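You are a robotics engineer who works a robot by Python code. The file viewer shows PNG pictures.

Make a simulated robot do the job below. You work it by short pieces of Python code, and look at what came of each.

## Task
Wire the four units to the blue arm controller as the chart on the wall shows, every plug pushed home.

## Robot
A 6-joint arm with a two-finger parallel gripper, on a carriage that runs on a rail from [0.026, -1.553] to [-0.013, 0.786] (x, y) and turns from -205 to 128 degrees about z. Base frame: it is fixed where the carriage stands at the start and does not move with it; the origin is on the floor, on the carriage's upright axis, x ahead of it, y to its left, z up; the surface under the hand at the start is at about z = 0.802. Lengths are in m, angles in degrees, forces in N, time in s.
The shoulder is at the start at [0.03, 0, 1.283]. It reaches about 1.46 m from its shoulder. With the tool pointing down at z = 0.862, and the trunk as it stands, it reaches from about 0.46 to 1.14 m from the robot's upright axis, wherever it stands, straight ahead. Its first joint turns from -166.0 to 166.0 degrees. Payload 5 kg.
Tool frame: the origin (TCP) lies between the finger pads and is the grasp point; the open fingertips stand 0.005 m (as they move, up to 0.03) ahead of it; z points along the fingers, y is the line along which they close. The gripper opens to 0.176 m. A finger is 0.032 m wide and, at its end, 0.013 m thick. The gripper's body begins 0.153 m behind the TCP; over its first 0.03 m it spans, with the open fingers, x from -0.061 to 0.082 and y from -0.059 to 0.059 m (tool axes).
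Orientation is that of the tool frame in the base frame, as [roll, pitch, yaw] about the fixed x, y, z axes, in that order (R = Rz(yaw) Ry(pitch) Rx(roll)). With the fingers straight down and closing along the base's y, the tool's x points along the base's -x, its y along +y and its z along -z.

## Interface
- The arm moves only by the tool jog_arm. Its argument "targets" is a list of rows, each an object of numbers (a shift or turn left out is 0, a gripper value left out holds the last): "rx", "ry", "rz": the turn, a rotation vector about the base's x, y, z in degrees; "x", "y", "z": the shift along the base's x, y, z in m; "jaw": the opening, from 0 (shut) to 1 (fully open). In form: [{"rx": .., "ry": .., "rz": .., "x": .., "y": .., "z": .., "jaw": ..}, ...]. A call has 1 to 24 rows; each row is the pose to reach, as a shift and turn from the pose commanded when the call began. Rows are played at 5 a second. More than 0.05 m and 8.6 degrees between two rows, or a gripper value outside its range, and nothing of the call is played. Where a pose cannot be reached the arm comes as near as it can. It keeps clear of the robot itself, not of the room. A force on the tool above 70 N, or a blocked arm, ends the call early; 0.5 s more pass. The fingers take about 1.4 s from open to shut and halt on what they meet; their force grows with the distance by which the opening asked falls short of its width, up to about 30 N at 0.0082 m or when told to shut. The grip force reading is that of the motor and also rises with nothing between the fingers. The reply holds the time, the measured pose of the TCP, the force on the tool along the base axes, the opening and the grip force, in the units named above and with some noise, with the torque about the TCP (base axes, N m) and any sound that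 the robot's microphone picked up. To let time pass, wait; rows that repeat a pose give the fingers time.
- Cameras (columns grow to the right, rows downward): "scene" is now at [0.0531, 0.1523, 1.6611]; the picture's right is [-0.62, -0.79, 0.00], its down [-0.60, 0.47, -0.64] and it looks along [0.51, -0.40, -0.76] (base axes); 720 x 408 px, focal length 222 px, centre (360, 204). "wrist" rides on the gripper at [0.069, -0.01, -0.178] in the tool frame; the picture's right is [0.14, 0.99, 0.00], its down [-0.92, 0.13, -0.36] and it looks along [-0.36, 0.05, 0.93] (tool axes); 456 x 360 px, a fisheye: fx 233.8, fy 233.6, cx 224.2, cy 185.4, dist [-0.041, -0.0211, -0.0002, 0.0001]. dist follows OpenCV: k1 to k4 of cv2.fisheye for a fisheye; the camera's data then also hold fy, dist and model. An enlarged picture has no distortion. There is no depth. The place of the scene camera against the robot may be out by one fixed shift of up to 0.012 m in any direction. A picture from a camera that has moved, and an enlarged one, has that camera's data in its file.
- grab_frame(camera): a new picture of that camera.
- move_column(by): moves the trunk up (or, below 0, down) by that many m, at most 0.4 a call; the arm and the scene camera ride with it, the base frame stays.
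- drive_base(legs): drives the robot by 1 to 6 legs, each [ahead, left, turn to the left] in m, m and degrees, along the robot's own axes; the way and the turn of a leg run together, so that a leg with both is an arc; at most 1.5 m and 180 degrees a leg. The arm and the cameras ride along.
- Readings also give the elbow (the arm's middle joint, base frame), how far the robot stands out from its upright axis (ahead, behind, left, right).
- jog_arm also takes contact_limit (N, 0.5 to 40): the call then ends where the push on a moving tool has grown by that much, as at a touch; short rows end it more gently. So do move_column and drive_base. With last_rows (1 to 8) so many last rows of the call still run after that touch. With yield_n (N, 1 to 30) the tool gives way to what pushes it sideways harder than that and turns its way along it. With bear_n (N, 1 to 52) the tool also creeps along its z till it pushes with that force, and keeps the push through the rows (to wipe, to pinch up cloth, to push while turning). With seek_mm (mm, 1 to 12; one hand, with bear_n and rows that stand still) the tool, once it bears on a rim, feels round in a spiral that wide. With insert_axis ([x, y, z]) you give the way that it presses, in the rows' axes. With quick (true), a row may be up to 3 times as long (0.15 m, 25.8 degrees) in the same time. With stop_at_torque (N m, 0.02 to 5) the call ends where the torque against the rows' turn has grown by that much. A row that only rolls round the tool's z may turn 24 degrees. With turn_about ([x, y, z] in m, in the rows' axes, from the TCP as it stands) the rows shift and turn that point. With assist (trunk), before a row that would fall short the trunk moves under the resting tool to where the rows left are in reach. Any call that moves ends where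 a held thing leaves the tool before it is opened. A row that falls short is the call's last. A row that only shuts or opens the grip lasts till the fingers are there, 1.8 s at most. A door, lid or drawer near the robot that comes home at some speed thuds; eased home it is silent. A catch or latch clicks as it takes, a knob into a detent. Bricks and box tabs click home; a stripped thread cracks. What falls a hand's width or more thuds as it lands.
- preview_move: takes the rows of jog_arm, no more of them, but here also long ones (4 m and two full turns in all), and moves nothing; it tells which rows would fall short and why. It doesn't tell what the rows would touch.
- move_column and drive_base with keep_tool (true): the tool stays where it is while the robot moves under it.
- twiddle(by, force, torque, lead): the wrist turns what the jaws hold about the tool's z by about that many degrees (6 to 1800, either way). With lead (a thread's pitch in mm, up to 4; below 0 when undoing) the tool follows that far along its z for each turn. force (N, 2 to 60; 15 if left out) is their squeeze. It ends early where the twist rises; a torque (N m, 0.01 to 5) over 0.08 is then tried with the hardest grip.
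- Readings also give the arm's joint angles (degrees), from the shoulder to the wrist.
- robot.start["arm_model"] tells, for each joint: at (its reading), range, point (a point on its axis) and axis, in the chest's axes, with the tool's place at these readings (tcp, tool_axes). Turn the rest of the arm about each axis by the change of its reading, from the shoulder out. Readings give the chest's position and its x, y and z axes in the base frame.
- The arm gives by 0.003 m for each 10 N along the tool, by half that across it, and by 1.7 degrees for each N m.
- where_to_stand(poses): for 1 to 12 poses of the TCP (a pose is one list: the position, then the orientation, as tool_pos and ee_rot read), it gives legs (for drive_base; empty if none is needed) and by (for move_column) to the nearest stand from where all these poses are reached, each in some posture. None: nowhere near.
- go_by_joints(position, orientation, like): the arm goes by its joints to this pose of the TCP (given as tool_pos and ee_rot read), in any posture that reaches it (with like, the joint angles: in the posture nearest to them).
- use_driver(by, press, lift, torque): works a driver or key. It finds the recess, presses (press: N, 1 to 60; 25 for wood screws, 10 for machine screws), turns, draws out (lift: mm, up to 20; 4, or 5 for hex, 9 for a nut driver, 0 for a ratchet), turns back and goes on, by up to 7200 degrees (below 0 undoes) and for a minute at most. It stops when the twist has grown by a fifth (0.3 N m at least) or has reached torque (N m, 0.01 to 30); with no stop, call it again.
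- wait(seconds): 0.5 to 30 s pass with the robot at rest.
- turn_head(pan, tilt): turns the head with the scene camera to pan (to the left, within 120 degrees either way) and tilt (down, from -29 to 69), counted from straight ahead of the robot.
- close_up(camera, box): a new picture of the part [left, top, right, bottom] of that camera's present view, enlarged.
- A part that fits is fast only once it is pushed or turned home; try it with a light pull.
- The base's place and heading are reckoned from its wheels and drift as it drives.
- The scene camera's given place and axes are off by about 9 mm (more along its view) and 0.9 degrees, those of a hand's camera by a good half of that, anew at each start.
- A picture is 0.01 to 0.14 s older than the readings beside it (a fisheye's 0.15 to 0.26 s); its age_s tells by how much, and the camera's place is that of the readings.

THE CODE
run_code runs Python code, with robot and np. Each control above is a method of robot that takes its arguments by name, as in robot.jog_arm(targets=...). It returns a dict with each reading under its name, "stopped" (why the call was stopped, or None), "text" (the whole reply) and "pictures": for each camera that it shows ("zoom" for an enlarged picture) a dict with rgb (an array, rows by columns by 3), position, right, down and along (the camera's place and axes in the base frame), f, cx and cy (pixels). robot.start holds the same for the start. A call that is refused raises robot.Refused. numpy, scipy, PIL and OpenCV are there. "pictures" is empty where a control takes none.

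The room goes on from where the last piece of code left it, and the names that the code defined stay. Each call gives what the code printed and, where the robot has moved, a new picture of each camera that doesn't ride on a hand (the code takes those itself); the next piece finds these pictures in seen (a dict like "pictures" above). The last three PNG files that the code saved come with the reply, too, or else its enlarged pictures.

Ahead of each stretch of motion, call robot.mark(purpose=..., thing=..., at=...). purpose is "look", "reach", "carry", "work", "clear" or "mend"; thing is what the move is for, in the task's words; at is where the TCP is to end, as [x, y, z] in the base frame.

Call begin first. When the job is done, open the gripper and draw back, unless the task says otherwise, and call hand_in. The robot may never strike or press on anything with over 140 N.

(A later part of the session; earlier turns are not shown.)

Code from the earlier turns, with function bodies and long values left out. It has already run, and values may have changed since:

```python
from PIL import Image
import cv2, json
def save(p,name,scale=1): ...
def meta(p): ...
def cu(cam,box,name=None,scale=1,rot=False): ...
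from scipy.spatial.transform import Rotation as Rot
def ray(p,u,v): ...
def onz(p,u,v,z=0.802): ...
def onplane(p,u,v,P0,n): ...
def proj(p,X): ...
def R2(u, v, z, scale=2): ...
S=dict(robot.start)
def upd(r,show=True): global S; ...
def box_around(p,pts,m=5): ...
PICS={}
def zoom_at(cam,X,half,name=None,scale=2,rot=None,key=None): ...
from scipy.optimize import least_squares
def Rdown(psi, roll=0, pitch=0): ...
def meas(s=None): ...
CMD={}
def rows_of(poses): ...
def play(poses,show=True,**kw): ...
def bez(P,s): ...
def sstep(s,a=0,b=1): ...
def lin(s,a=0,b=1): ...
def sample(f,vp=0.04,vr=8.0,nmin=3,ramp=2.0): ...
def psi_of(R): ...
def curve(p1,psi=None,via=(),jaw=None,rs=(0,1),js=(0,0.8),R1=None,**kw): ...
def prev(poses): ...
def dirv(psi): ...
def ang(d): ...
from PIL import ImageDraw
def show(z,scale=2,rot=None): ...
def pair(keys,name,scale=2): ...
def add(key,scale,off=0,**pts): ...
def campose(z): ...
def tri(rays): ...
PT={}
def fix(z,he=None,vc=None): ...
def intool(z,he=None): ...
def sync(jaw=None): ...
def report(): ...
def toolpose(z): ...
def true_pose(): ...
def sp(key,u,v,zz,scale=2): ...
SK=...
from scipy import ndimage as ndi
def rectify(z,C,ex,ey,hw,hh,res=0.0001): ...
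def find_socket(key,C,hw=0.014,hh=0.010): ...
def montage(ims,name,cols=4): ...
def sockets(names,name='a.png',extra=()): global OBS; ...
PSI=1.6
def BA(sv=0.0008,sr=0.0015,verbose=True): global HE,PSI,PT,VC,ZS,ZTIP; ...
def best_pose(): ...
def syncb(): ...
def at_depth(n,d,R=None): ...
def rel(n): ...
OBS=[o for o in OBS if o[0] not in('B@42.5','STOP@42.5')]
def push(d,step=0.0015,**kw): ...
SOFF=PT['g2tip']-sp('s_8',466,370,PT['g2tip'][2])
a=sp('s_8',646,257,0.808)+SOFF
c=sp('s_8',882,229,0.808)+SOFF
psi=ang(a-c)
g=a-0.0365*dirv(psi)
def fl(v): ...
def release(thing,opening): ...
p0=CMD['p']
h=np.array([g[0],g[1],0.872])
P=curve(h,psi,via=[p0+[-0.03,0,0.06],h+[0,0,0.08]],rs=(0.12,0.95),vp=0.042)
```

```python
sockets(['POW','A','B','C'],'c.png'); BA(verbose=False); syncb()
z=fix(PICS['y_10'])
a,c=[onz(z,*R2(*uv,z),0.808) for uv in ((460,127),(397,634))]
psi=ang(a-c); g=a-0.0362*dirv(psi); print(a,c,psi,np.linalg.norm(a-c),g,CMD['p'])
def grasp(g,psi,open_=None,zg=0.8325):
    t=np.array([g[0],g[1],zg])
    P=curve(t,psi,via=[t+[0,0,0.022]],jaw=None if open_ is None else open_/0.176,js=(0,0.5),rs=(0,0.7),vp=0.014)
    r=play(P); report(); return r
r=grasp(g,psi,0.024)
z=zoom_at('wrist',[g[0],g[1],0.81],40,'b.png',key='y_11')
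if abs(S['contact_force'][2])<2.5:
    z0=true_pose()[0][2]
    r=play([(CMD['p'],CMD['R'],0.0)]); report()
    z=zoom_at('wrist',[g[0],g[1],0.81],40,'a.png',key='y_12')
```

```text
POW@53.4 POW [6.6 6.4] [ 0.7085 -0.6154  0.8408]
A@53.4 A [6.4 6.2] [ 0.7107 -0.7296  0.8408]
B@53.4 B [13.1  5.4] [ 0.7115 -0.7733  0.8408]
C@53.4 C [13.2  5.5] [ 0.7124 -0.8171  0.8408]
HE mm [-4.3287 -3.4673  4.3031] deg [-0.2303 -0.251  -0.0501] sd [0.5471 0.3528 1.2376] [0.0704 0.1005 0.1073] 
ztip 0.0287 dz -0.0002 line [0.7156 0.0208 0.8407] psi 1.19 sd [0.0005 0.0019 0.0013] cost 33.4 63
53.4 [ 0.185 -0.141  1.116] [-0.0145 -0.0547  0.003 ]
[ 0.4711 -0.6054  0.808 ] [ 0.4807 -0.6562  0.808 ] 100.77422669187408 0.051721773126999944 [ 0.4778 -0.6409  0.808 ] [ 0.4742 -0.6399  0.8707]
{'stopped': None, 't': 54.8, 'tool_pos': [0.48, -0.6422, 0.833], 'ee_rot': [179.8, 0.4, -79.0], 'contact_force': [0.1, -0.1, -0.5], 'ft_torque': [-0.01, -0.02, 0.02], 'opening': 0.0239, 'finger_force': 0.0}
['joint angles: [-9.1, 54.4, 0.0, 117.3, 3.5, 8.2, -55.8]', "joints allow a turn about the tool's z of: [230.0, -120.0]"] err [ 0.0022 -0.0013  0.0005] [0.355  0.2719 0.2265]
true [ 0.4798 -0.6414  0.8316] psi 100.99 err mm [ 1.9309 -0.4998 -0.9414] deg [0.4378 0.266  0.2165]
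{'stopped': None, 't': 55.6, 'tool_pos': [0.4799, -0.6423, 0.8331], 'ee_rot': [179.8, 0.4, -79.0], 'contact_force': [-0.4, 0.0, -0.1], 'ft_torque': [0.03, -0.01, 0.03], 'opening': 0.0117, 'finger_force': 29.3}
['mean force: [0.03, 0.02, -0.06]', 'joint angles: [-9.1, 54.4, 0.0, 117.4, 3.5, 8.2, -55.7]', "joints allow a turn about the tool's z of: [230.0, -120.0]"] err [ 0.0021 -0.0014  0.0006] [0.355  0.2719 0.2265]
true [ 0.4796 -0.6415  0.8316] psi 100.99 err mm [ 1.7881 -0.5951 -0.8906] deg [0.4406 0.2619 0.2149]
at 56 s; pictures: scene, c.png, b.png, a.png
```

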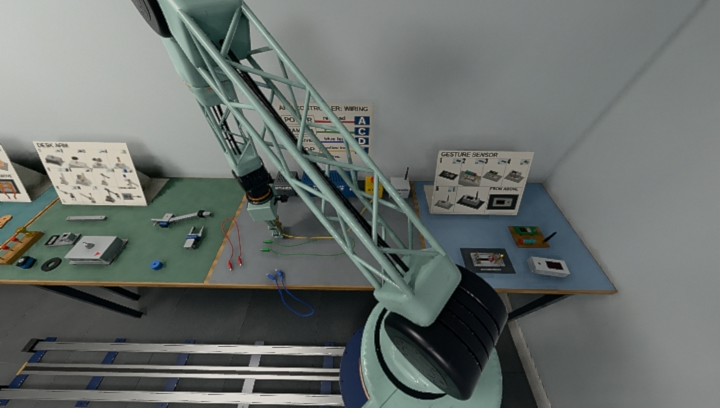

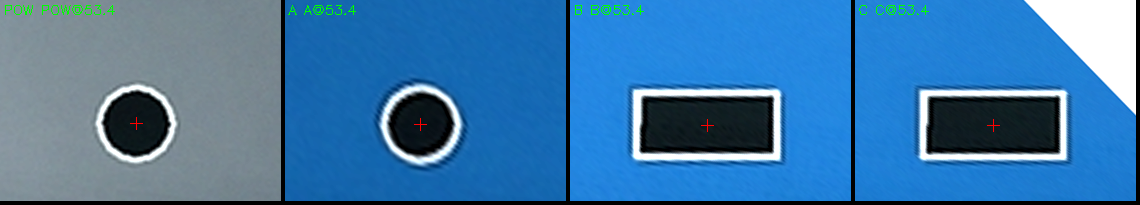

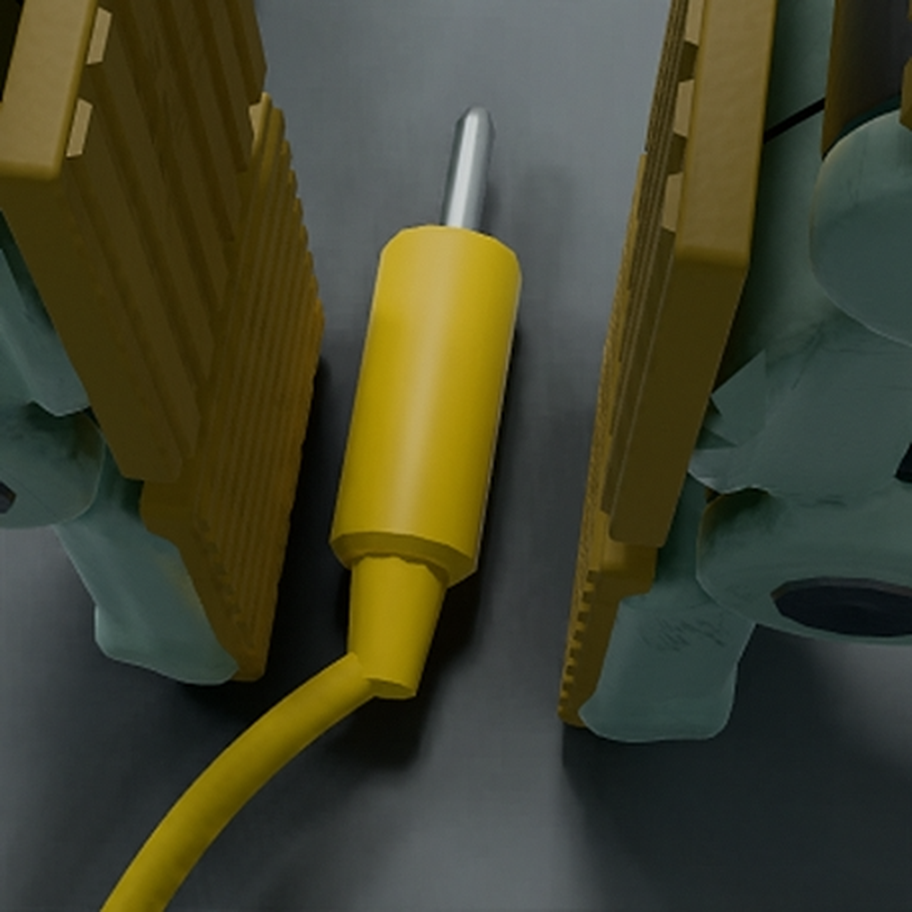

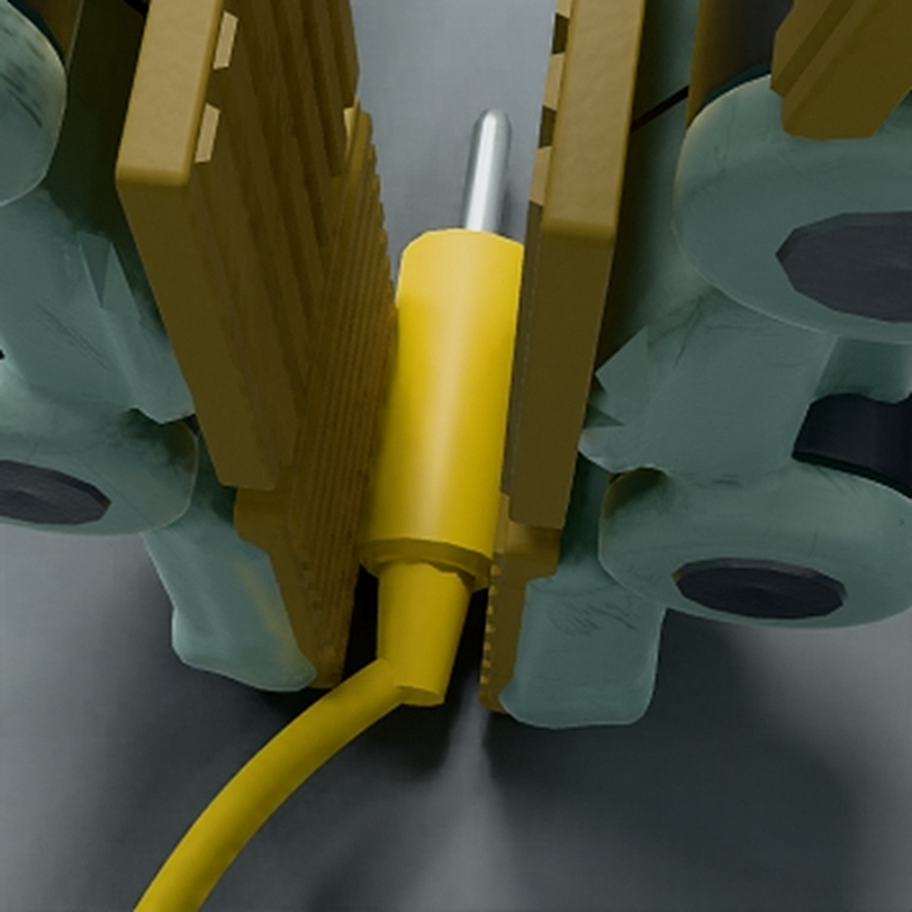

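```python
sockets(['POW','A','B'],'c.png'); BA(verbose=False); p,R=best_pose(); print(p)
def tip_from(key,tip,tail,zplug):
    zt=intool(PICS[key]); a=onplane(zt,*R2(*tip,zt),[0,0,zplug],[0,0,1]); c=onplane(zt,*R2(*tail,zt),[0,0,zplug],[0,0,1])
    print('tip',a,'tail',c,'len',np.linalg.norm(a-c),'yaw',ang(c-a)); return a
tip_from('y_3',(449,159),(378,643),0.0248)
TIP=tip_from('y_12',(495,109),(410,692),p[2]-0.808)
syncb(); R1=Rdown(PSI)
def carry_to(n,thing,via,gap=0.008,rs=(0.05,0.85),vp=0.034):
    global R1
    R1=Rdown(PSI); tgt=at_depth(n,-gap)
    P=curve(tgt,R1=R1,via=[*via,tgt+[-0.06,0,0.004]],rs=rs,vp=vp,ramp=3.0)
    robot.mark(purpose='carry',thing=thing,at=fl(tgt))
    r=play(P); report(); return r
p0=CMD['p']
r=carry_to('E','yellow lead plug to port E',[p0+[0,0,0.09],[0.55,-0.70,0.91],[0.57,-0.88,0.89]])
sockets(['A','B','C','D','E','F'],'c.png'); BA(verbose=False); rel('E')
z=zoom_at('wrist',SK['E']-[0.015,0,0],30,'a.png',key='y_13')
```

```text
POW@55.6 POW [6.7 6.5] [ 0.7101 -0.615   0.8407]
A@55.6 A [6.4 6.4] [ 0.7128 -0.7303  0.8407]
B@55.6 B [13.3  5.6] [ 0.7139 -0.7746  0.8407]
HE mm [-4.1496 -3.4549  4.2177] deg [-0.2168 -0.2875 -0.0469] sd [0.5069 0.3448 1.2139] [0.0678 0.0906 0.1047] 
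ztip 0.0287 dz -0.0002 line [0.7155 0.0208 0.8409] psi 1.19 sd [0.0005 0.0019 0.0013] cost 35.0 69
55.6 [0.36   0.3872 0.0501] [ 0.0585 -0.0005 -0.0182]
[ 0.48   -0.6411  0.8317]
tip [-0.0362  0.0001  0.0248] tail [ 0.0158 -0.0003  0.0248] len 0.052043617710055286 yaw -0.41694710361718695
tip [-0.0358  0.      0.0237] tail [ 0.0157 -0.0004  0.0237] len 0.05149054979509276 yaw -0.46150076161356607
{'stopped': None, 't': 59.9, 'tool_pos': [0.6741, -0.9089, 0.8626], 'ee_rot': [-179.7, -0.4, -178.6], 'contact_force': [0.7, 0.4, -0.4], 'ft_torque': [0.02, 0.05, 0.02], 'opening': 0.0117, 'finger_force': 29.4}
['joint angles: [19.1, 51.8, 0.0, 116.7, 0.0, 11.8, 19.1]', "joints allow a turn about the tool's z of: [150.0, -190.0]"] err [ 0.0012 -0.0015 -0.0019] [-0.309   0.3931  0.2103]
true [ 0.6743 -0.9089  0.8633] psi 1.41 err mm [ 1.342  -1.5014 -1.2328] deg [-0.2156  0.3169  0.2194]
A@59.9 A [6.4 6.1] [ 0.7132 -0.7312  0.8409]
B@59.9 B [13.2  5.3] [ 0.7142 -0.7755  0.8409]
C@59.9 C [13.2  5.4] [ 0.7152 -0.8197  0.8409]
D@59.9 D [4.4 8.1] [ 0.7153 -0.8745  0.8409]
E@59.9 E [4.5 4.3] [ 0.7171 -0.9081  0.8409]
F@59.9 F [15.3 13.5] [ 0.7191 -0.9549  0.8409]
HE mm [-3.8115 -3.0222  4.4888] deg [-0.1384 -0.346   0.0953] sd [0.4799 0.3163 1.1974] [0.0613 0.0854 0.0978] 
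ztip 0.0287 dz 0.0002 line [0.7144 0.0191 0.8421] psi 1.09 sd [0.0005 0.0018 0.0012] cost 6203.6 81
59.9 [-1.5469  3.1917  1.2361] [-0.6122  0.0137 -0.5454]
tip rel. socket (in, left, up) mm [-7.28  1.67 -0.94] rot [-0.83  0.33 -0.23]
at 60 s; pictures: scene, c.png, a.png
```

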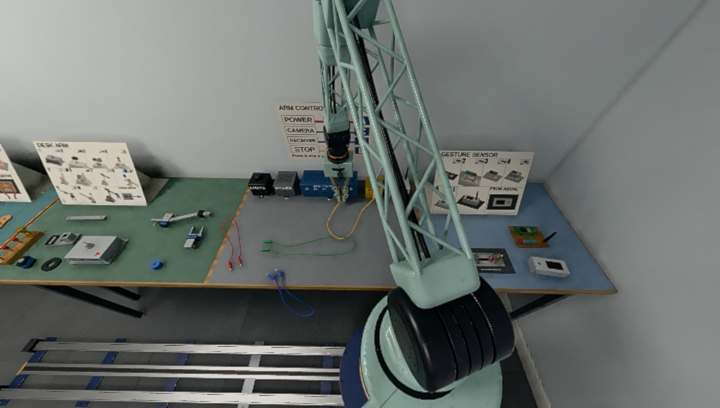

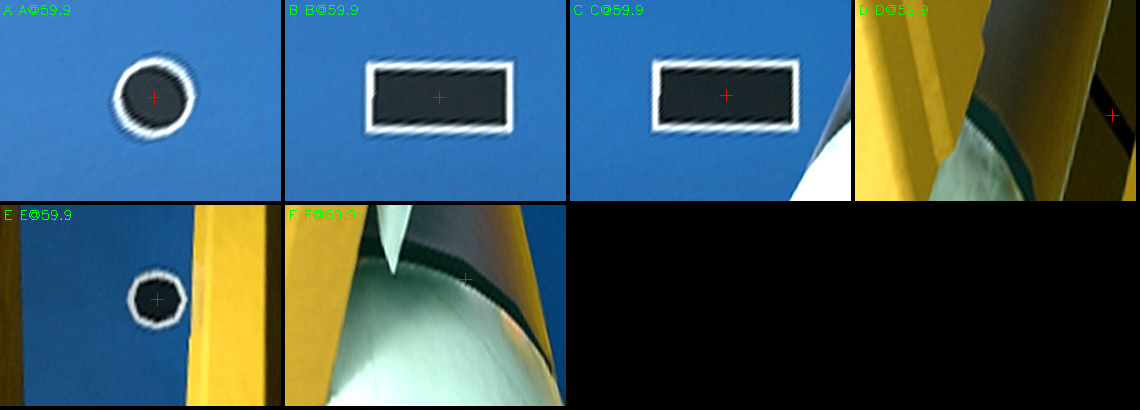

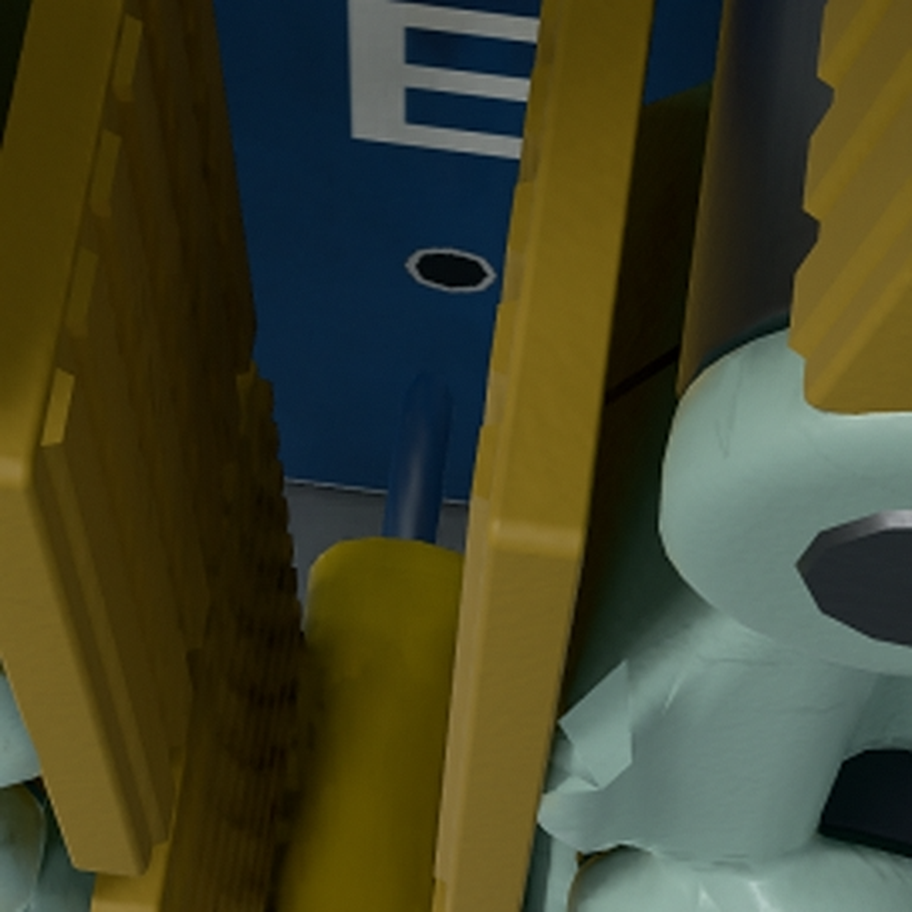

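```python
OBS=[o for o in OBS if o[0] not in('D@59.9','F@59.9')]
SZ={**{n:(13.3,5.5) for n in('CAM','B','C','D','REC')},'A':(6.4,6.2),'POW':(6.6,6.4),**{n:(4.5,4.3) for n in('E','F','STOP')}}
def sockets(names,name='c.png'):
    global OBS
    ims=[]; W=robot.grab_frame(camera='wrist')['pictures']['wrist']
    for n in names:
        u,v=proj(W,SK[n])
        if not(8<u<448 and 8<v<352) or np.hypot(u-224,v-185)<232: continue
        key=f"{n}@{S['t']}"; zoom_at('wrist',SK[n],24,key=key)
        uv,vis,sz=find_socket(key,SK[n],0.016,0.013); ok=uv is not None and np.abs(np.array(sz)-SZ[n]).max()<0.8
        cv2.putText(vis,f'{key} {ok}',(3,14),0,0.45,(0,255,0)); ims.append(vis)
        OBS=[o for o in OBS if o[0]!=key]
        if ok: OBS.append((key,n,uv[0],uv[1])); print(key,np.round(sz,1),onz(fix(PICS[key]),*uv,SK[n][2]))
    if ims: montage(ims,name)
BA(verbose=False)
TIP=tip_from('y_12',(495,109),(410,692),0.0241)
zt=intool(PICS['y_13']); print(onplane(zt,*R2(431,370,zt),[0,0,0.0241],[0,0,1]))
o=rel('E'); syncb(); R1=Rdown(PSI)
robot.mark(purpose='work',thing='yellow lead plug into port E',at=fl(at_depth('E',0.014)))
P=[(at_depth('E',d),R1,None) for d in (-0.005,-0.003,-0.0015,0,0.0015,0.003,0.005,0.007)]
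r=play(P,contact_limit=8); rel('E')
z=zoom_at('wrist',SK['E']-[0.01,0,0],25,'a.png',key='y_14')
```

```text
HE mm [-4.1399 -3.4263  4.1545] deg [-0.2241 -0.274  -0.0147] sd [0.4812 0.3188 1.2004] [0.0619 0.0854 0.0981] 
ztip 0.0287 dz -0.0001 line [0.7155 0.0204 0.8409] psi 1.17 sd [0.0005 0.0018 0.0012] cost 39.2 77
59.9 [-0.061   1.251  -0.4498] [ 0.0137  0.0043 -0.0226]
tip [-0.036   0.0001  0.0241] tail [ 0.0156 -0.0003  0.0241] len 0.051612748855190425 yaw -0.4284453325245689
[-0.0364  0.0002  0.0241]
tip rel. socket (in, left, up) mm [-6.6   0.2  -2.42] rot [-0.2   0.32  0.22]
{'stopped': None, 't': 62.0, 'tool_pos': [0.6869, -0.9084, 0.8669], 'ee_rot': [179.6, 0.0, -179.2], 'contact_force': [-3.5, -0.6, -0.1], 'ft_torque': [0.0, 0.07, -0.01], 'opening': 0.0117, 'finger_force': 29.3}
['joint angles: [19.7, 51.8, 0.0, 115.6, 1.6, 12.5, 17.6]', "joints allow a turn about the tool's z of: [150.0, -190.0]"] err [-0.0008 -0.0008  0.0018] [ 0.3999  0.0069 -0.3693]
tip rel. socket (in, left, up) mm [ 5.96 -0.26  1.63] rot [ 0.41 -0.08 -0.37]
at 62 s; pictures: scene, a.png
```

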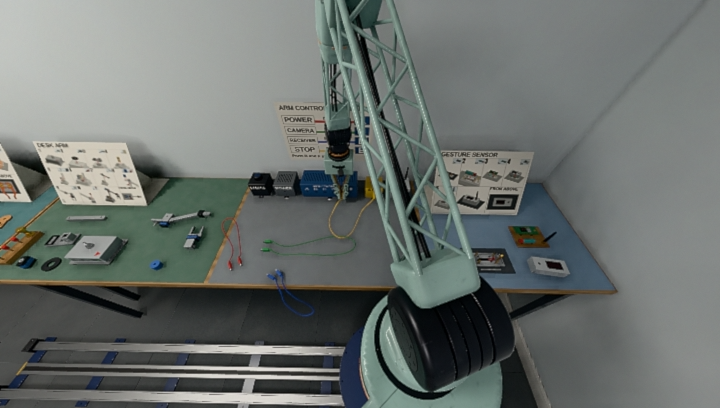

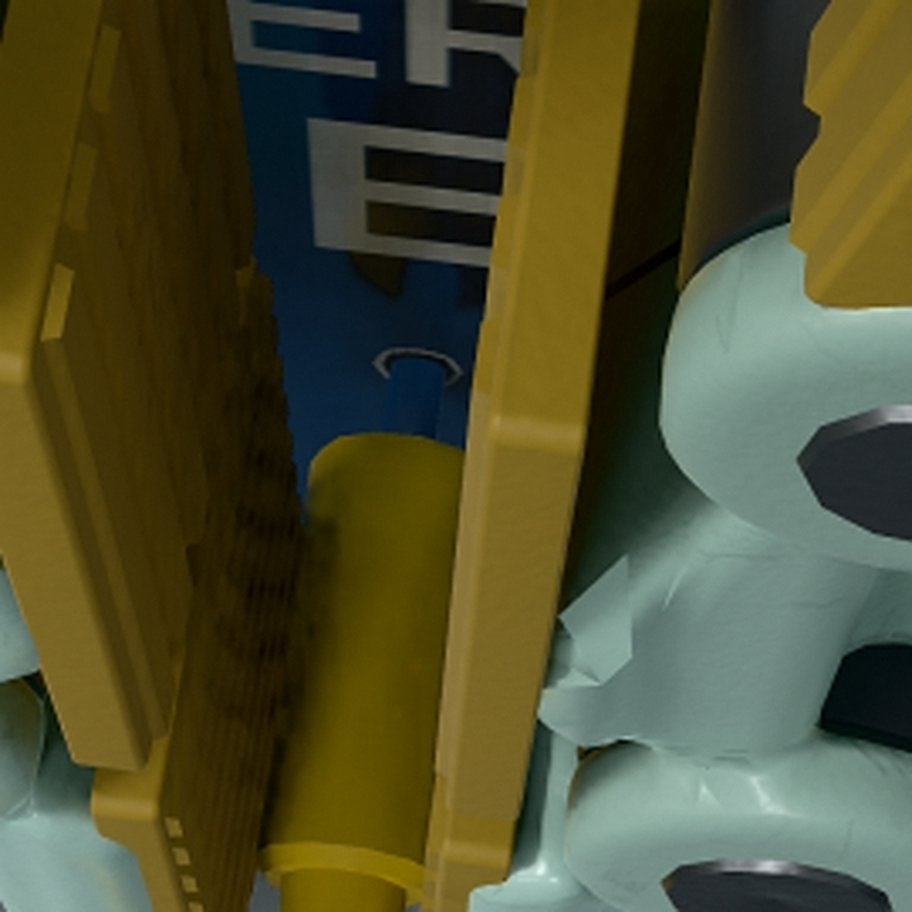

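```python
r=push(0.012,step=0.002,contact_limit=30); rel('E')
z=zoom_at('wrist',SK['E']-[0.01,0,0],25,'a.png',key='y_15')
def pull_test(n):
    F=-np.array(S['contact_force'])@dirv(PSI)
    r=push(-(max(F,0)+3.5)*0.0005,step=0.0025); rel(n); return r
if 'snap' in r['text'] and not r['stopped']:
    r=pull_test('E')
    z=zoom_at('wrist',SK['E']-[0.01,0,0],25,'b.png',key='y_16')
z=zoom_at('scene',[0.47,-0.76,0.81],42,'c.png',key='s_16')
```

```text
{'stopped': None, 't': 63.4, 'tool_pos': [0.6933, -0.907, 0.8678], 'ee_rot': [179.8, -0.6, -179.2], 'contact_force': [-14.7, -1.3, 4.4], 'ft_torque': [-0.02, 0.33, -0.06], 'opening': 0.0117, 'finger_force': 29.5}
['joint angles: [19.9, 52.1, 0.0, 114.1, 1.6, 14.3, 17.4]', "joints allow a turn about the tool's z of: [150.0, -190.0]", 'heard: snap'] err [-0.0064  0.0003  0.0027] [ 0.1897  0.6033 -0.3704]
tip rel. socket (in, left, up) mm [12.58 -0.    1.55] rot [ 0.21  0.54 -0.38]
{'stopped': None, 't': 64.4, 'tool_pos': [0.6929, -0.907, 0.8675], 'ee_rot': [179.7, 0.3, -179.3], 'contact_force': [7.4, -1.8, -0.3], 'ft_torque': [-0.13, -0.24, -0.05], 'opening': 0.0117, 'finger_force': 29.1}
['joint angles: [19.8, 51.9, 0.0, 114.8, 1.1, 13.1, 18.2]', "joints allow a turn about the tool's z of: [150.0, -190.0]"] err [0.0023 0.0005 0.0024] [ 0.3049 -0.2951 -0.4685]
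tip rel. socket (in, left, up) mm [12.37  0.3   2.05] rot [ 0.29 -0.23 -0.47]
at 64 s; pictures: scene, a.png, b.png, c.png
```

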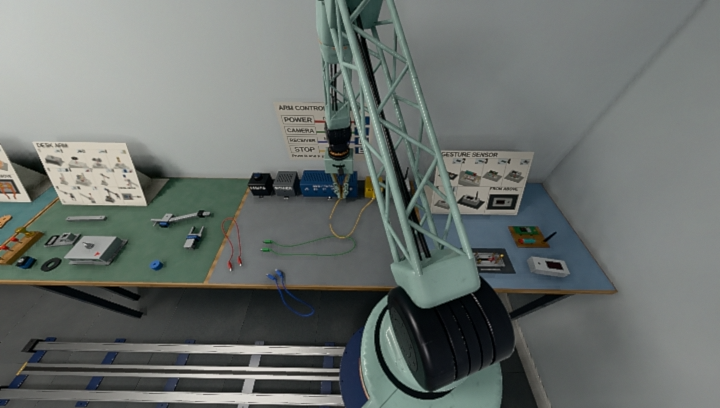

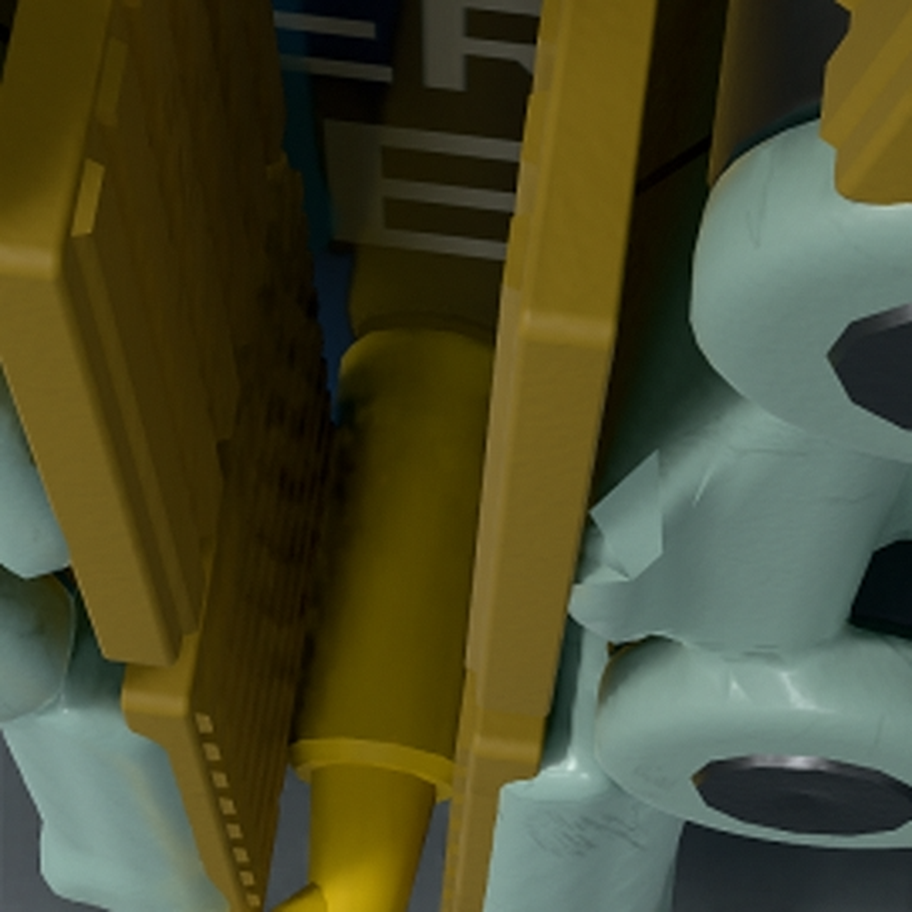

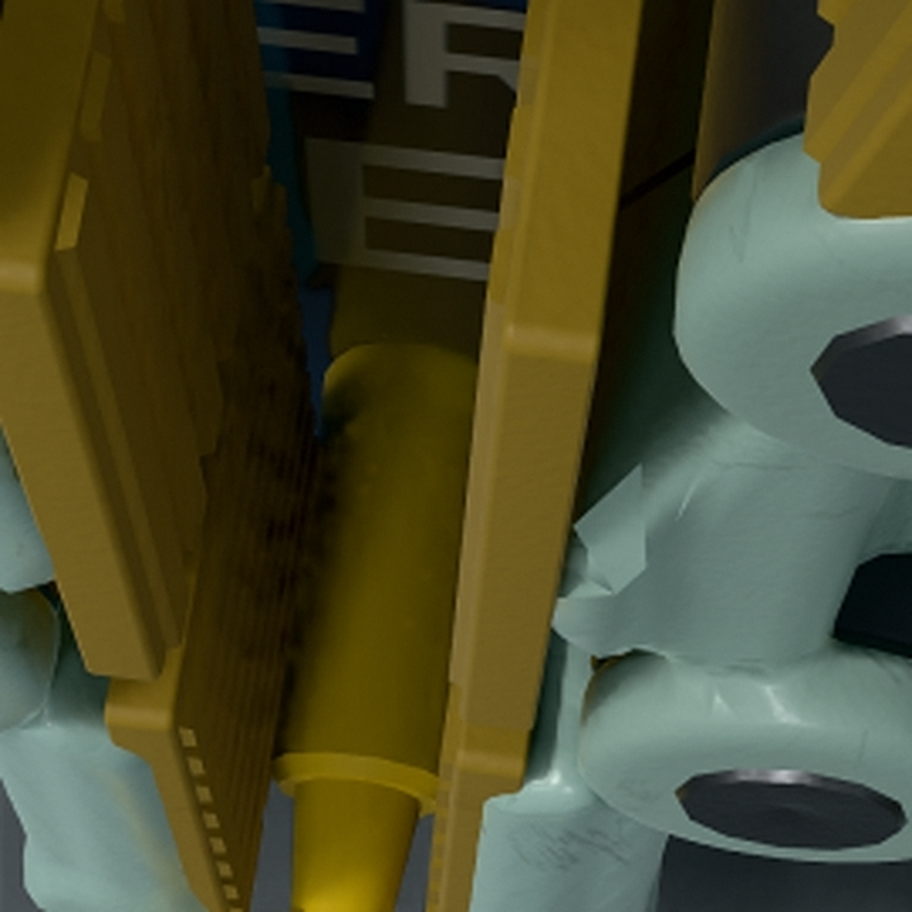

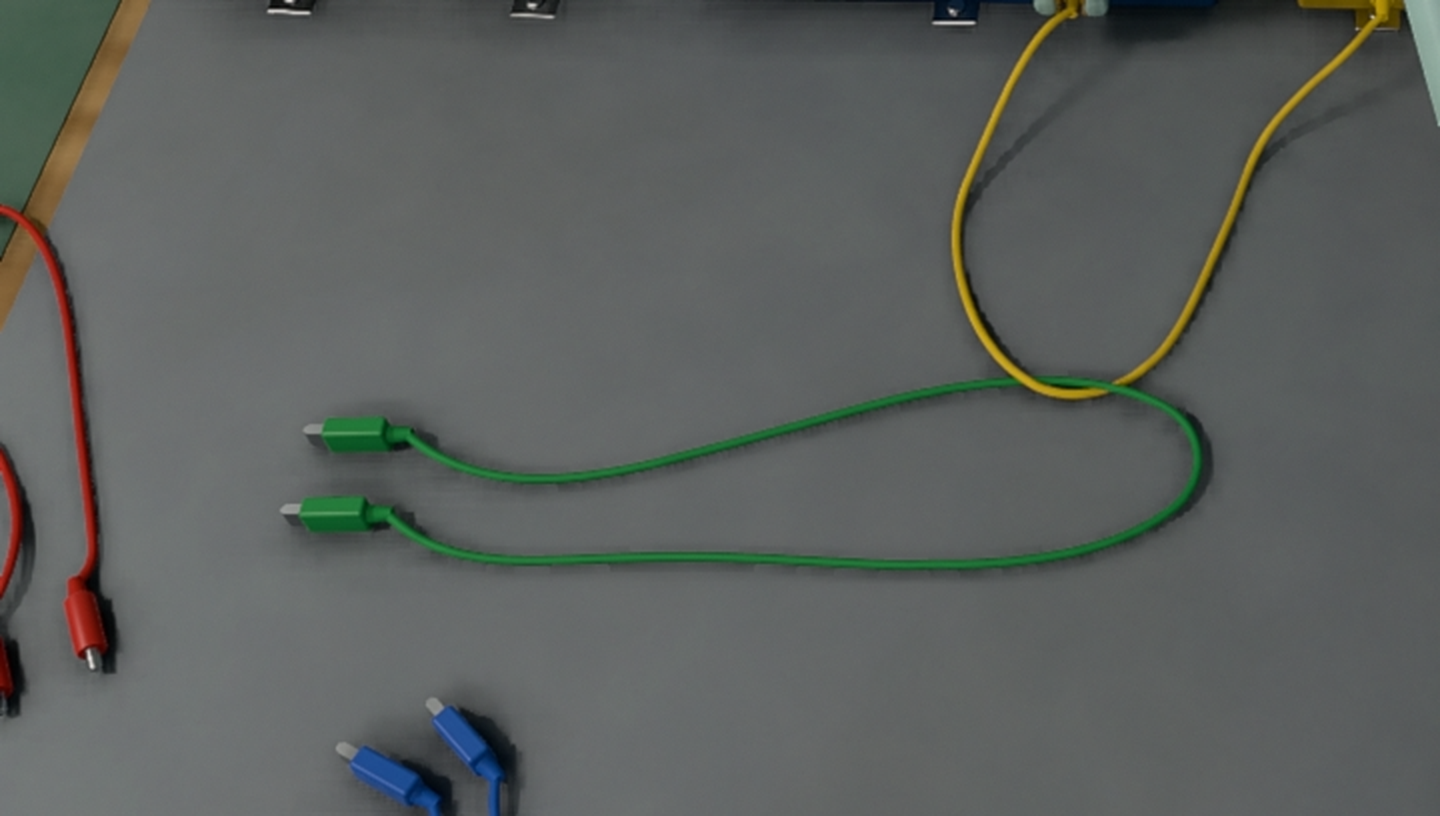

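```python
release('yellow lead plug in port E',0.032); syncb()
z=zoom_at('wrist',SK['E']-[0.015,0,0],25,'c.png',key='y_17')
z=fix(PICS['g_0'])
T=[onz(z,*R2(*uv,z,1.5),0.820) for uv in ((259,157),(404,173),(402,228),(257,212))]; print(T)
psi=ang(T[0]+T[3]-T[1]-T[2]); f_=(T[0]+T[3])/2; print(psi,f_)
g=f_-0.022*dirv(psi)+0.006*dirv(psi-90)
p0=CMD['p']; h=np.array([g[0],g[1],0.872])
P=curve(h,psi,via=[p0+[-0.03,0,0.05],h+[0,0,0.07]],rs=(0.12,0.95),vp=0.042)
robot.mark(purpose='reach',thing='green lead, first plug',at=[float(g[0]),float(g[1]),0.844])
r=play(P); report()
sockets(['CAM','POW','A','B'],'d.png'); BA(verbose=False)
z=zoom_at('wrist',[g[0],g[1],0.815],44,'a.png',key='g_2')
show(PICS['y_17']).save('c.png')
```

```text
{'stopped': None, 't': 66.3, 'tool_pos': [0.6852, -0.9084, 0.8889], 'ee_rot': [179.8, 0.3, -179.4], 'contact_force': [1.6, -0.1, -1.0], 'ft_torque': [-0.06, 0.01, 0.03], 'opening': 0.0317, 'finger_force': 0.1}
['joint angles: [19.4, 49.8, 0.0, 116.2, 0.5, 13.7, 19.0]', "joints allow a turn about the tool's z of: [150.0, -190.0]"] err [-0.0024 -0.0009  0.0018] [ 0.2046 -0.2969 -0.5688]
[array([ 0.4428, -0.5873,  0.82  ]), array([ 0.4446, -0.615 ,  0.82  ]), array([ 0.4352, -0.6154,  0.82  ]), array([ 0.4335, -0.5879,  0.82  ])]
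93.63985670497058 [ 0.4382 -0.5876  0.82  ]
{'stopped': None, 't': 70.0, 'tool_pos': [0.4446, -0.6063, 0.8736], 'ee_rot': [179.9, -0.7, -86.0], 'contact_force': [-0.4, -0.8, 0.1], 'ft_torque': [-0.01, -0.09, -0.01], 'opening': 0.0317, 'finger_force': 0.0}
['joint angles: [-13.7, 51.0, 0.0, 116.9, -2.0, 12.7, -38.7]', "joints allow a turn about the tool's z of: [210.0, -130.0]"] err [-0.0009  0.0029  0.0016] [-0.7051  0.0531  0.3595]
true [ 0.4449 -0.6062  0.873 ] psi 93.95 err mm [-0.6649  2.9846  1.0093] deg [-0.6785  0.0641  0.312 ]
A@70.0 [6.4 6.3] [ 0.7098 -0.7293  0.8409]
B@70.0 [13.2  5.6] [ 0.7105 -0.7731  0.8409]
HE mm [-4.2002 -3.4092  3.8684] deg [-0.2075 -0.2348 -0.037 ] sd [0.4734 0.3157 1.1927] [0.0608 0.0827 0.095 ] 
ztip 0.0287 dz -0.0002 line [0.7154 0.0209 0.8409] psi 1.2 sd [0.0005 0.0017 0.0012] cost 44.5 81
70.0 [ 0.7716 -0.4251  1.0945] [-0.0467 -0.0644  0.0094]
at 70 s; pictures: scene, d.png, a.png, c.png
```

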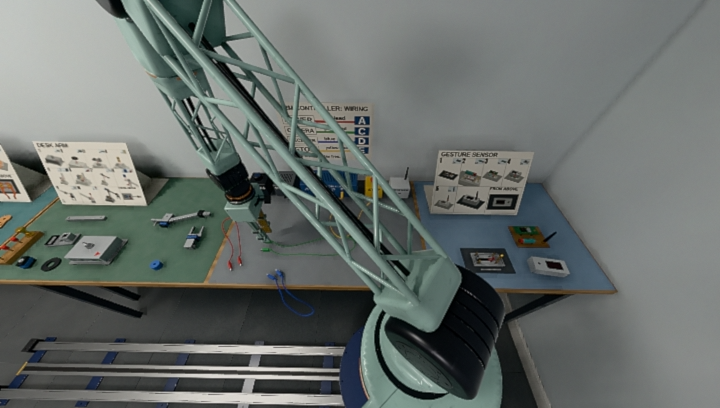

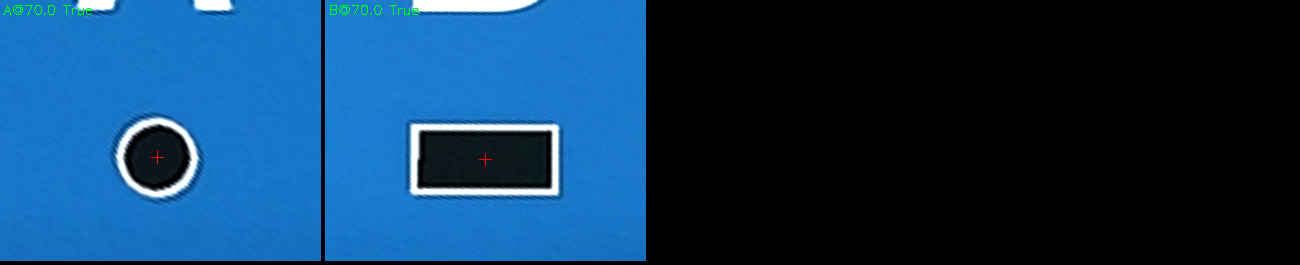

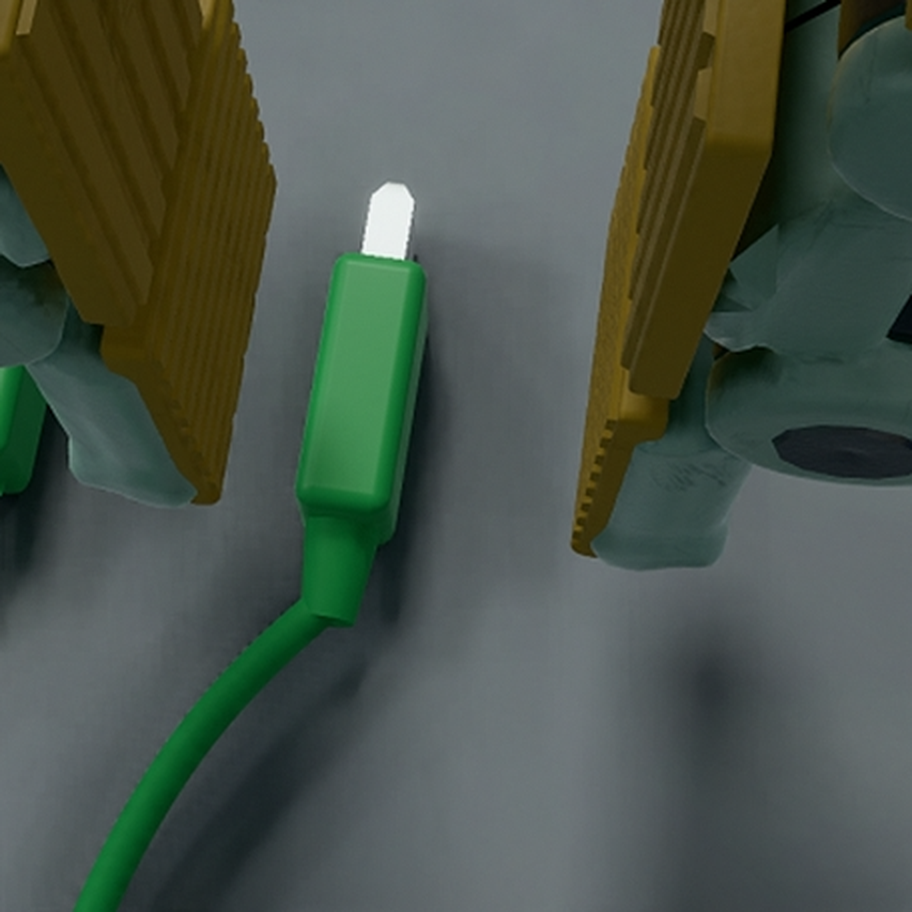

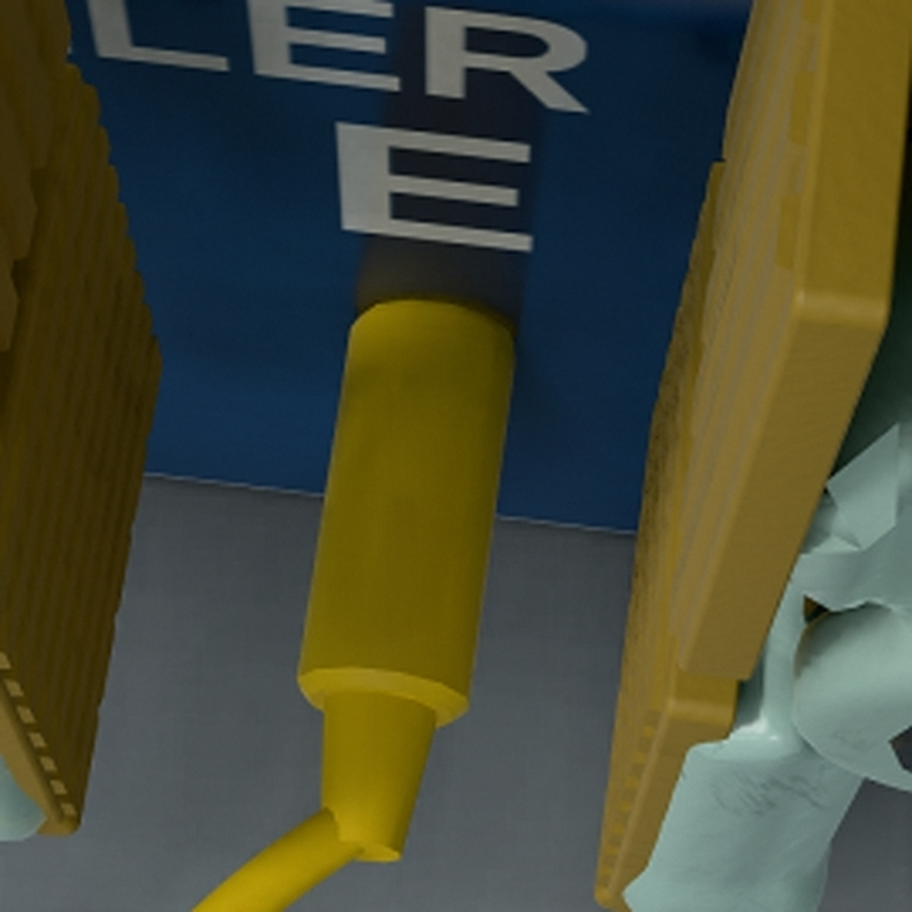

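```python
DIM=dict(L=0.028,W=0.018,T=0.010,r=0.0015,bl=0.010,bw=0.012,bt=0.005)
def plugR(psi,roll=0,pitch=0): return Rot.from_euler('ZYX',[psi,pitch,roll],degrees=True)
def boxedges(x0,x1,w_,t):
    V=np.array([[x,y,z] for x in(x0,x1) for y in(-w_/2,w_/2) for z in(-t/2,t/2)])
    return [(V[i],V[j]) for i in range(8) for j in range(i) if np.sum(V[i]!=V[j])==1]
def overlay(z,O,R,scale=2,pts=None):
    im=Image.fromarray(z['rgb'].astype(np.uint8)); im=im.resize((int(im.width*scale),int(im.height*scale)),Image.LANCZOS); d=ImageDraw.Draw(im)
    for a,b in boxedges(-DIM['L'],0,DIM['W'],DIM['T'])+boxedges(0,DIM['bl'],DIM['bw'],DIM['bt'])+[(np.array([-.028,0,0]),np.array([-.038,0,0]))]:
        d.line([tuple(proj(z,O+R.apply(x))*scale+.5*(scale-1)) for x in(a,b)],fill=(255,60,60),width=1)
    if pts is not None:
        for q in pts: d.point(tuple(q*scale+.5*(scale-1)),fill=(255,255,0))
    return im.rotate(180) if z['cam']=='wrist' else im
def colmask(z,col):
    c=z['rgb'].astype(np.float32); c=cv2.GaussianBlur(c,(0,0),0.7); r,g,b=c[...,0],c[...,1],c[...,2]
    if col=='green': return ((g-np.maximum(r,b))/(g+8)>0.17)
    if col=='blue': return ((b-r)/(b+8)>0.42)&((b-g)/(b+8)>0.25)&(b>38)
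from scipy.spatial import ConvexHull
def sil_dist(z,O,R,pts,D):
    r=D['r']; V=np.array([[x,y,zz] for x in(-D['L']+r,-r) for y in(-D['W']/2+r,D['W']/2-r) for zz in(-D['T']/2+r,D['T']/2-r)])
    Vw=O+R.apply(V)-z['position']; ax=Vw.mean(0); dist=np.linalg.norm(ax); ax/=dist
    e1=np.cross(ax,z['down']); e1/=np.linalg.norm(e1); e2=np.cross(ax,e1); B=np.c_[e1,e2]
    U=(Vw@B)/(Vw@ax)[:,None]*dist
    d=((pts[:,0]-z['cx'])/z['f'])[:,None]*z['right']+((pts[:,1]-z['cy'])/z['f'])[:,None]*z['down']+z['along']
    Q=(d@B)/(d@ax)[:,None]*dist
    H=ConvexHull(U); A=U[H.vertices]; Bv=np.roll(A,-1,0); E=Bv-A
    t=np.clip(((Q[:,None]-A)*E).sum(2)/(E*E).sum(1),0,1); dd=np.linalg.norm(Q[:,None]-A-t[...,None]*E,axis=2).min(1)
    inside=(Q@H.equations[:,:2].T+H.equations[:,2]).max(1)<0
    return np.where(inside,-dd,dd)-r
def contour(z,col):
    m=ndi.binary_opening(ndi.binary_fill_holes(colmask(z,col)),iterations=1)
    a=np.argwhere(m[1:]!=m[:-1])+[.5,0]; b=np.argwhere(m[:,1:]!=m[:,:-1])+[0,.5]
    return np.r_[a,b][:,::-1]
def fit_flat(zs,col,x0,model,gates=(0.003,0.0015,0.0008)):
    C=[contour(z,col) for z in zs]; x=np.array(x0,float)
    for gate in gates:
        O,R,D=model(x); sel=[c[np.abs(sil_dist(z,O,R,c,D))<gate] for z,c in zip(zs,C)]
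        s=least_squares(lambda x:np.concatenate([sil_dist(z,*model(x)[:2],c,model(x)[2]) for z,c in zip(zs,sel)])*1e3,x,loss='cauchy',f_scale=gate*250,x_scale='jac'); x=s.x
    return x,sel,np.median(np.abs(s.fun))
add('g_2',2,g2tip=(394,183)); BA(verbose=False)
zs=[fix(PICS['g_0']),fix(PICS['g_1'])]
m=lambda x:(x[:3],plugR(x[3],90),{**DIM,'L':x[4],'W':x[5],'T':x[6]})
x,sel,e=fit_flat(zs,'green',[0.398,-0.5905,0.811,94,0.028,0.018,0.010],m); print(x,e); G1=x.copy()
DIM.update(L=x[4],W=x[5],T=x[6])
overlay(zs[1],*m(x)[:2],pts=sel[1]).save('b.png')
z=fix(PICS['g_2']); m2=lambda x:(np.r_[x[:2],G1[2]],plugR(x[2],90),DIM)
x,sel,e=fit_flat([z],'green',[0.438,-0.5876,94],m2); print(x,e); G2=x.copy()
overlay(z,*m2(x)[:2],pts=sel[0]).save('a.png')
```

```text
HE mm [-4.1775 -3.4432  3.8009] deg [-0.2145 -0.2261 -0.0374] sd [0.4679 0.315  1.1815] [0.0606 0.0822 0.0949] 
ztip 0.0288 dz -0.0001 line [0.7154 0.021  0.841 ] psi 1.2 sd [0.0005 0.0017 0.0012] cost 47.2 83
70.0 [ 1.4926 -0.6852  0.4631] [-0.0542 -0.0594  0.0089]
[ 0.3979 -0.5913  0.8118 93.8562  0.0276  0.0172  0.01  ] 0.0813445023425492
[ 0.4378 -0.5884 93.9481] 0.09246275899480295
at 70 s; pictures: b.png, a.png
```

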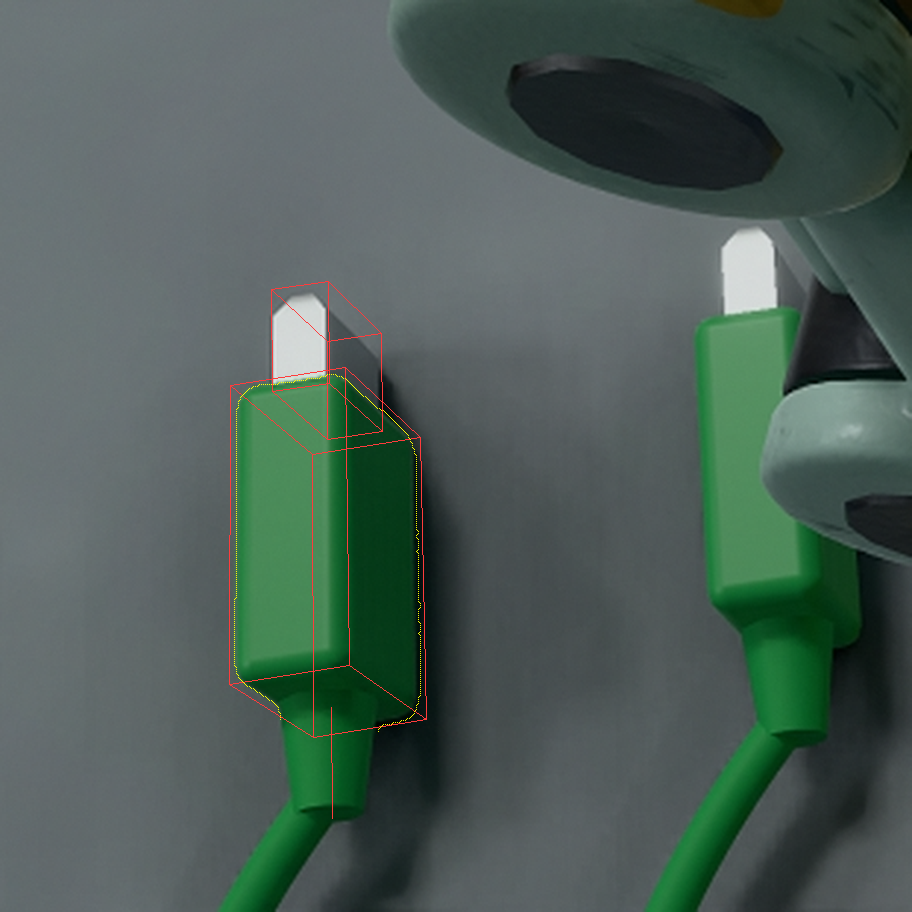

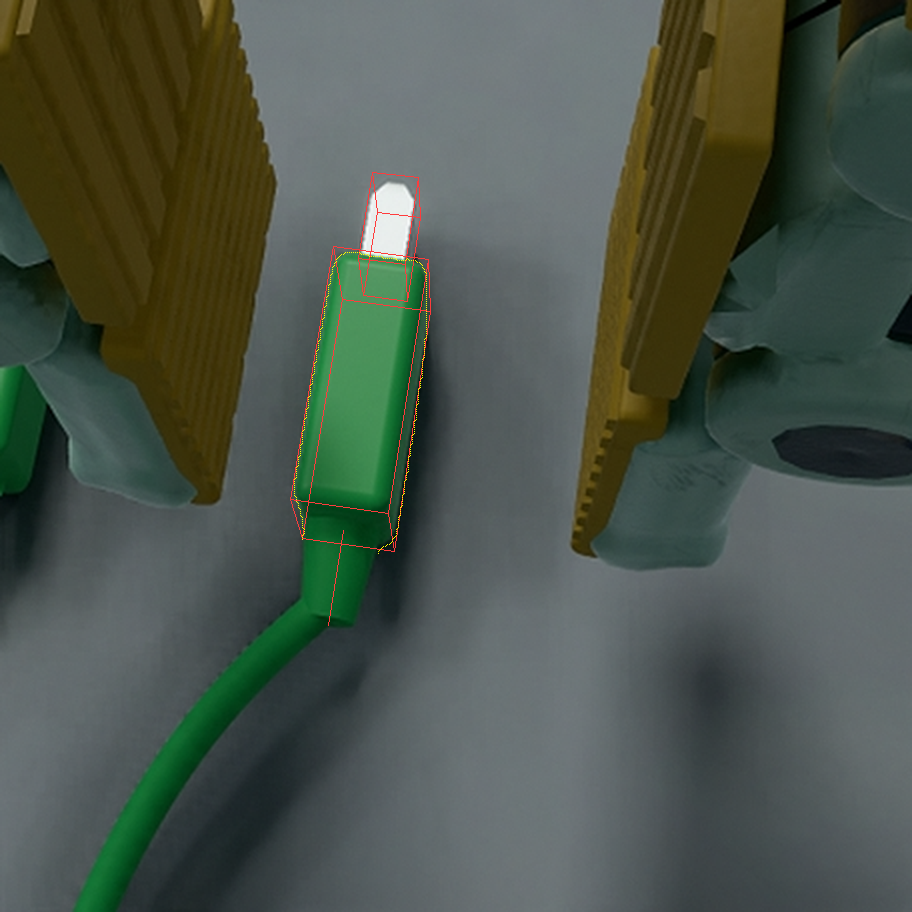

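```python
DIM.update(L=0.0278,W=0.0176,T=0.010,bl=0.009)
def nudge(F,psi,thing,side=-1,start=0.006,end=0.020,zt=0.8433):
    syncb(); c=np.array([F[0],F[1],zt])-0.020*dirv(psi); s=dirv(psi+90*side); R=Rdown(psi)
    t=c+start*s
    P=curve(t,psi,via=[t+[0,0,0.015]],rs=(0,0.7),vp=0.014)
    P+=[(c+d*s,R,None) for d in np.linspace(start,end,5)[1:]]
    robot.mark(purpose='work',thing=thing,at=fl(P[-1][0]))
    r=play(P); report(); return r
r=nudge(G2,G2[2],'green lead plug, tipped flat')
z=zoom_at('wrist',CMD['p']-[0,0,0.035],48,'a.png',key='g_3')
z=zoom_at('scene',CMD['p']-[0,0.02,0.03],18,'b.png',key='s_g3')
```

```text
{'stopped': None, 't': 72.1, 'tool_pos': [0.4598, -0.6092, 0.8427], 'ee_rot': [179.8, 0.3, -86.1], 'contact_force': [-0.6, 0.1, 0.4], 'ft_torque': [0.0, -0.01, 0.04], 'opening': 0.0317, 'finger_force': 0.1}
['joint angles: [-12.2, 53.8, 0.0, 116.0, 2.0, 10.1, -44.0]', "joints allow a turn about the tool's z of: [210.0, -130.0]"] err [ 0.0007 -0.0022 -0.0006] [ 0.2856  0.2201 -0.0475]
true [ 0.4597 -0.6086  0.8425] psi 93.86 err mm [ 0.649  -1.581  -0.8296] deg [ 0.4006  0.2266 -0.0869]
at 72 s; pictures: scene, a.png, b.png
```

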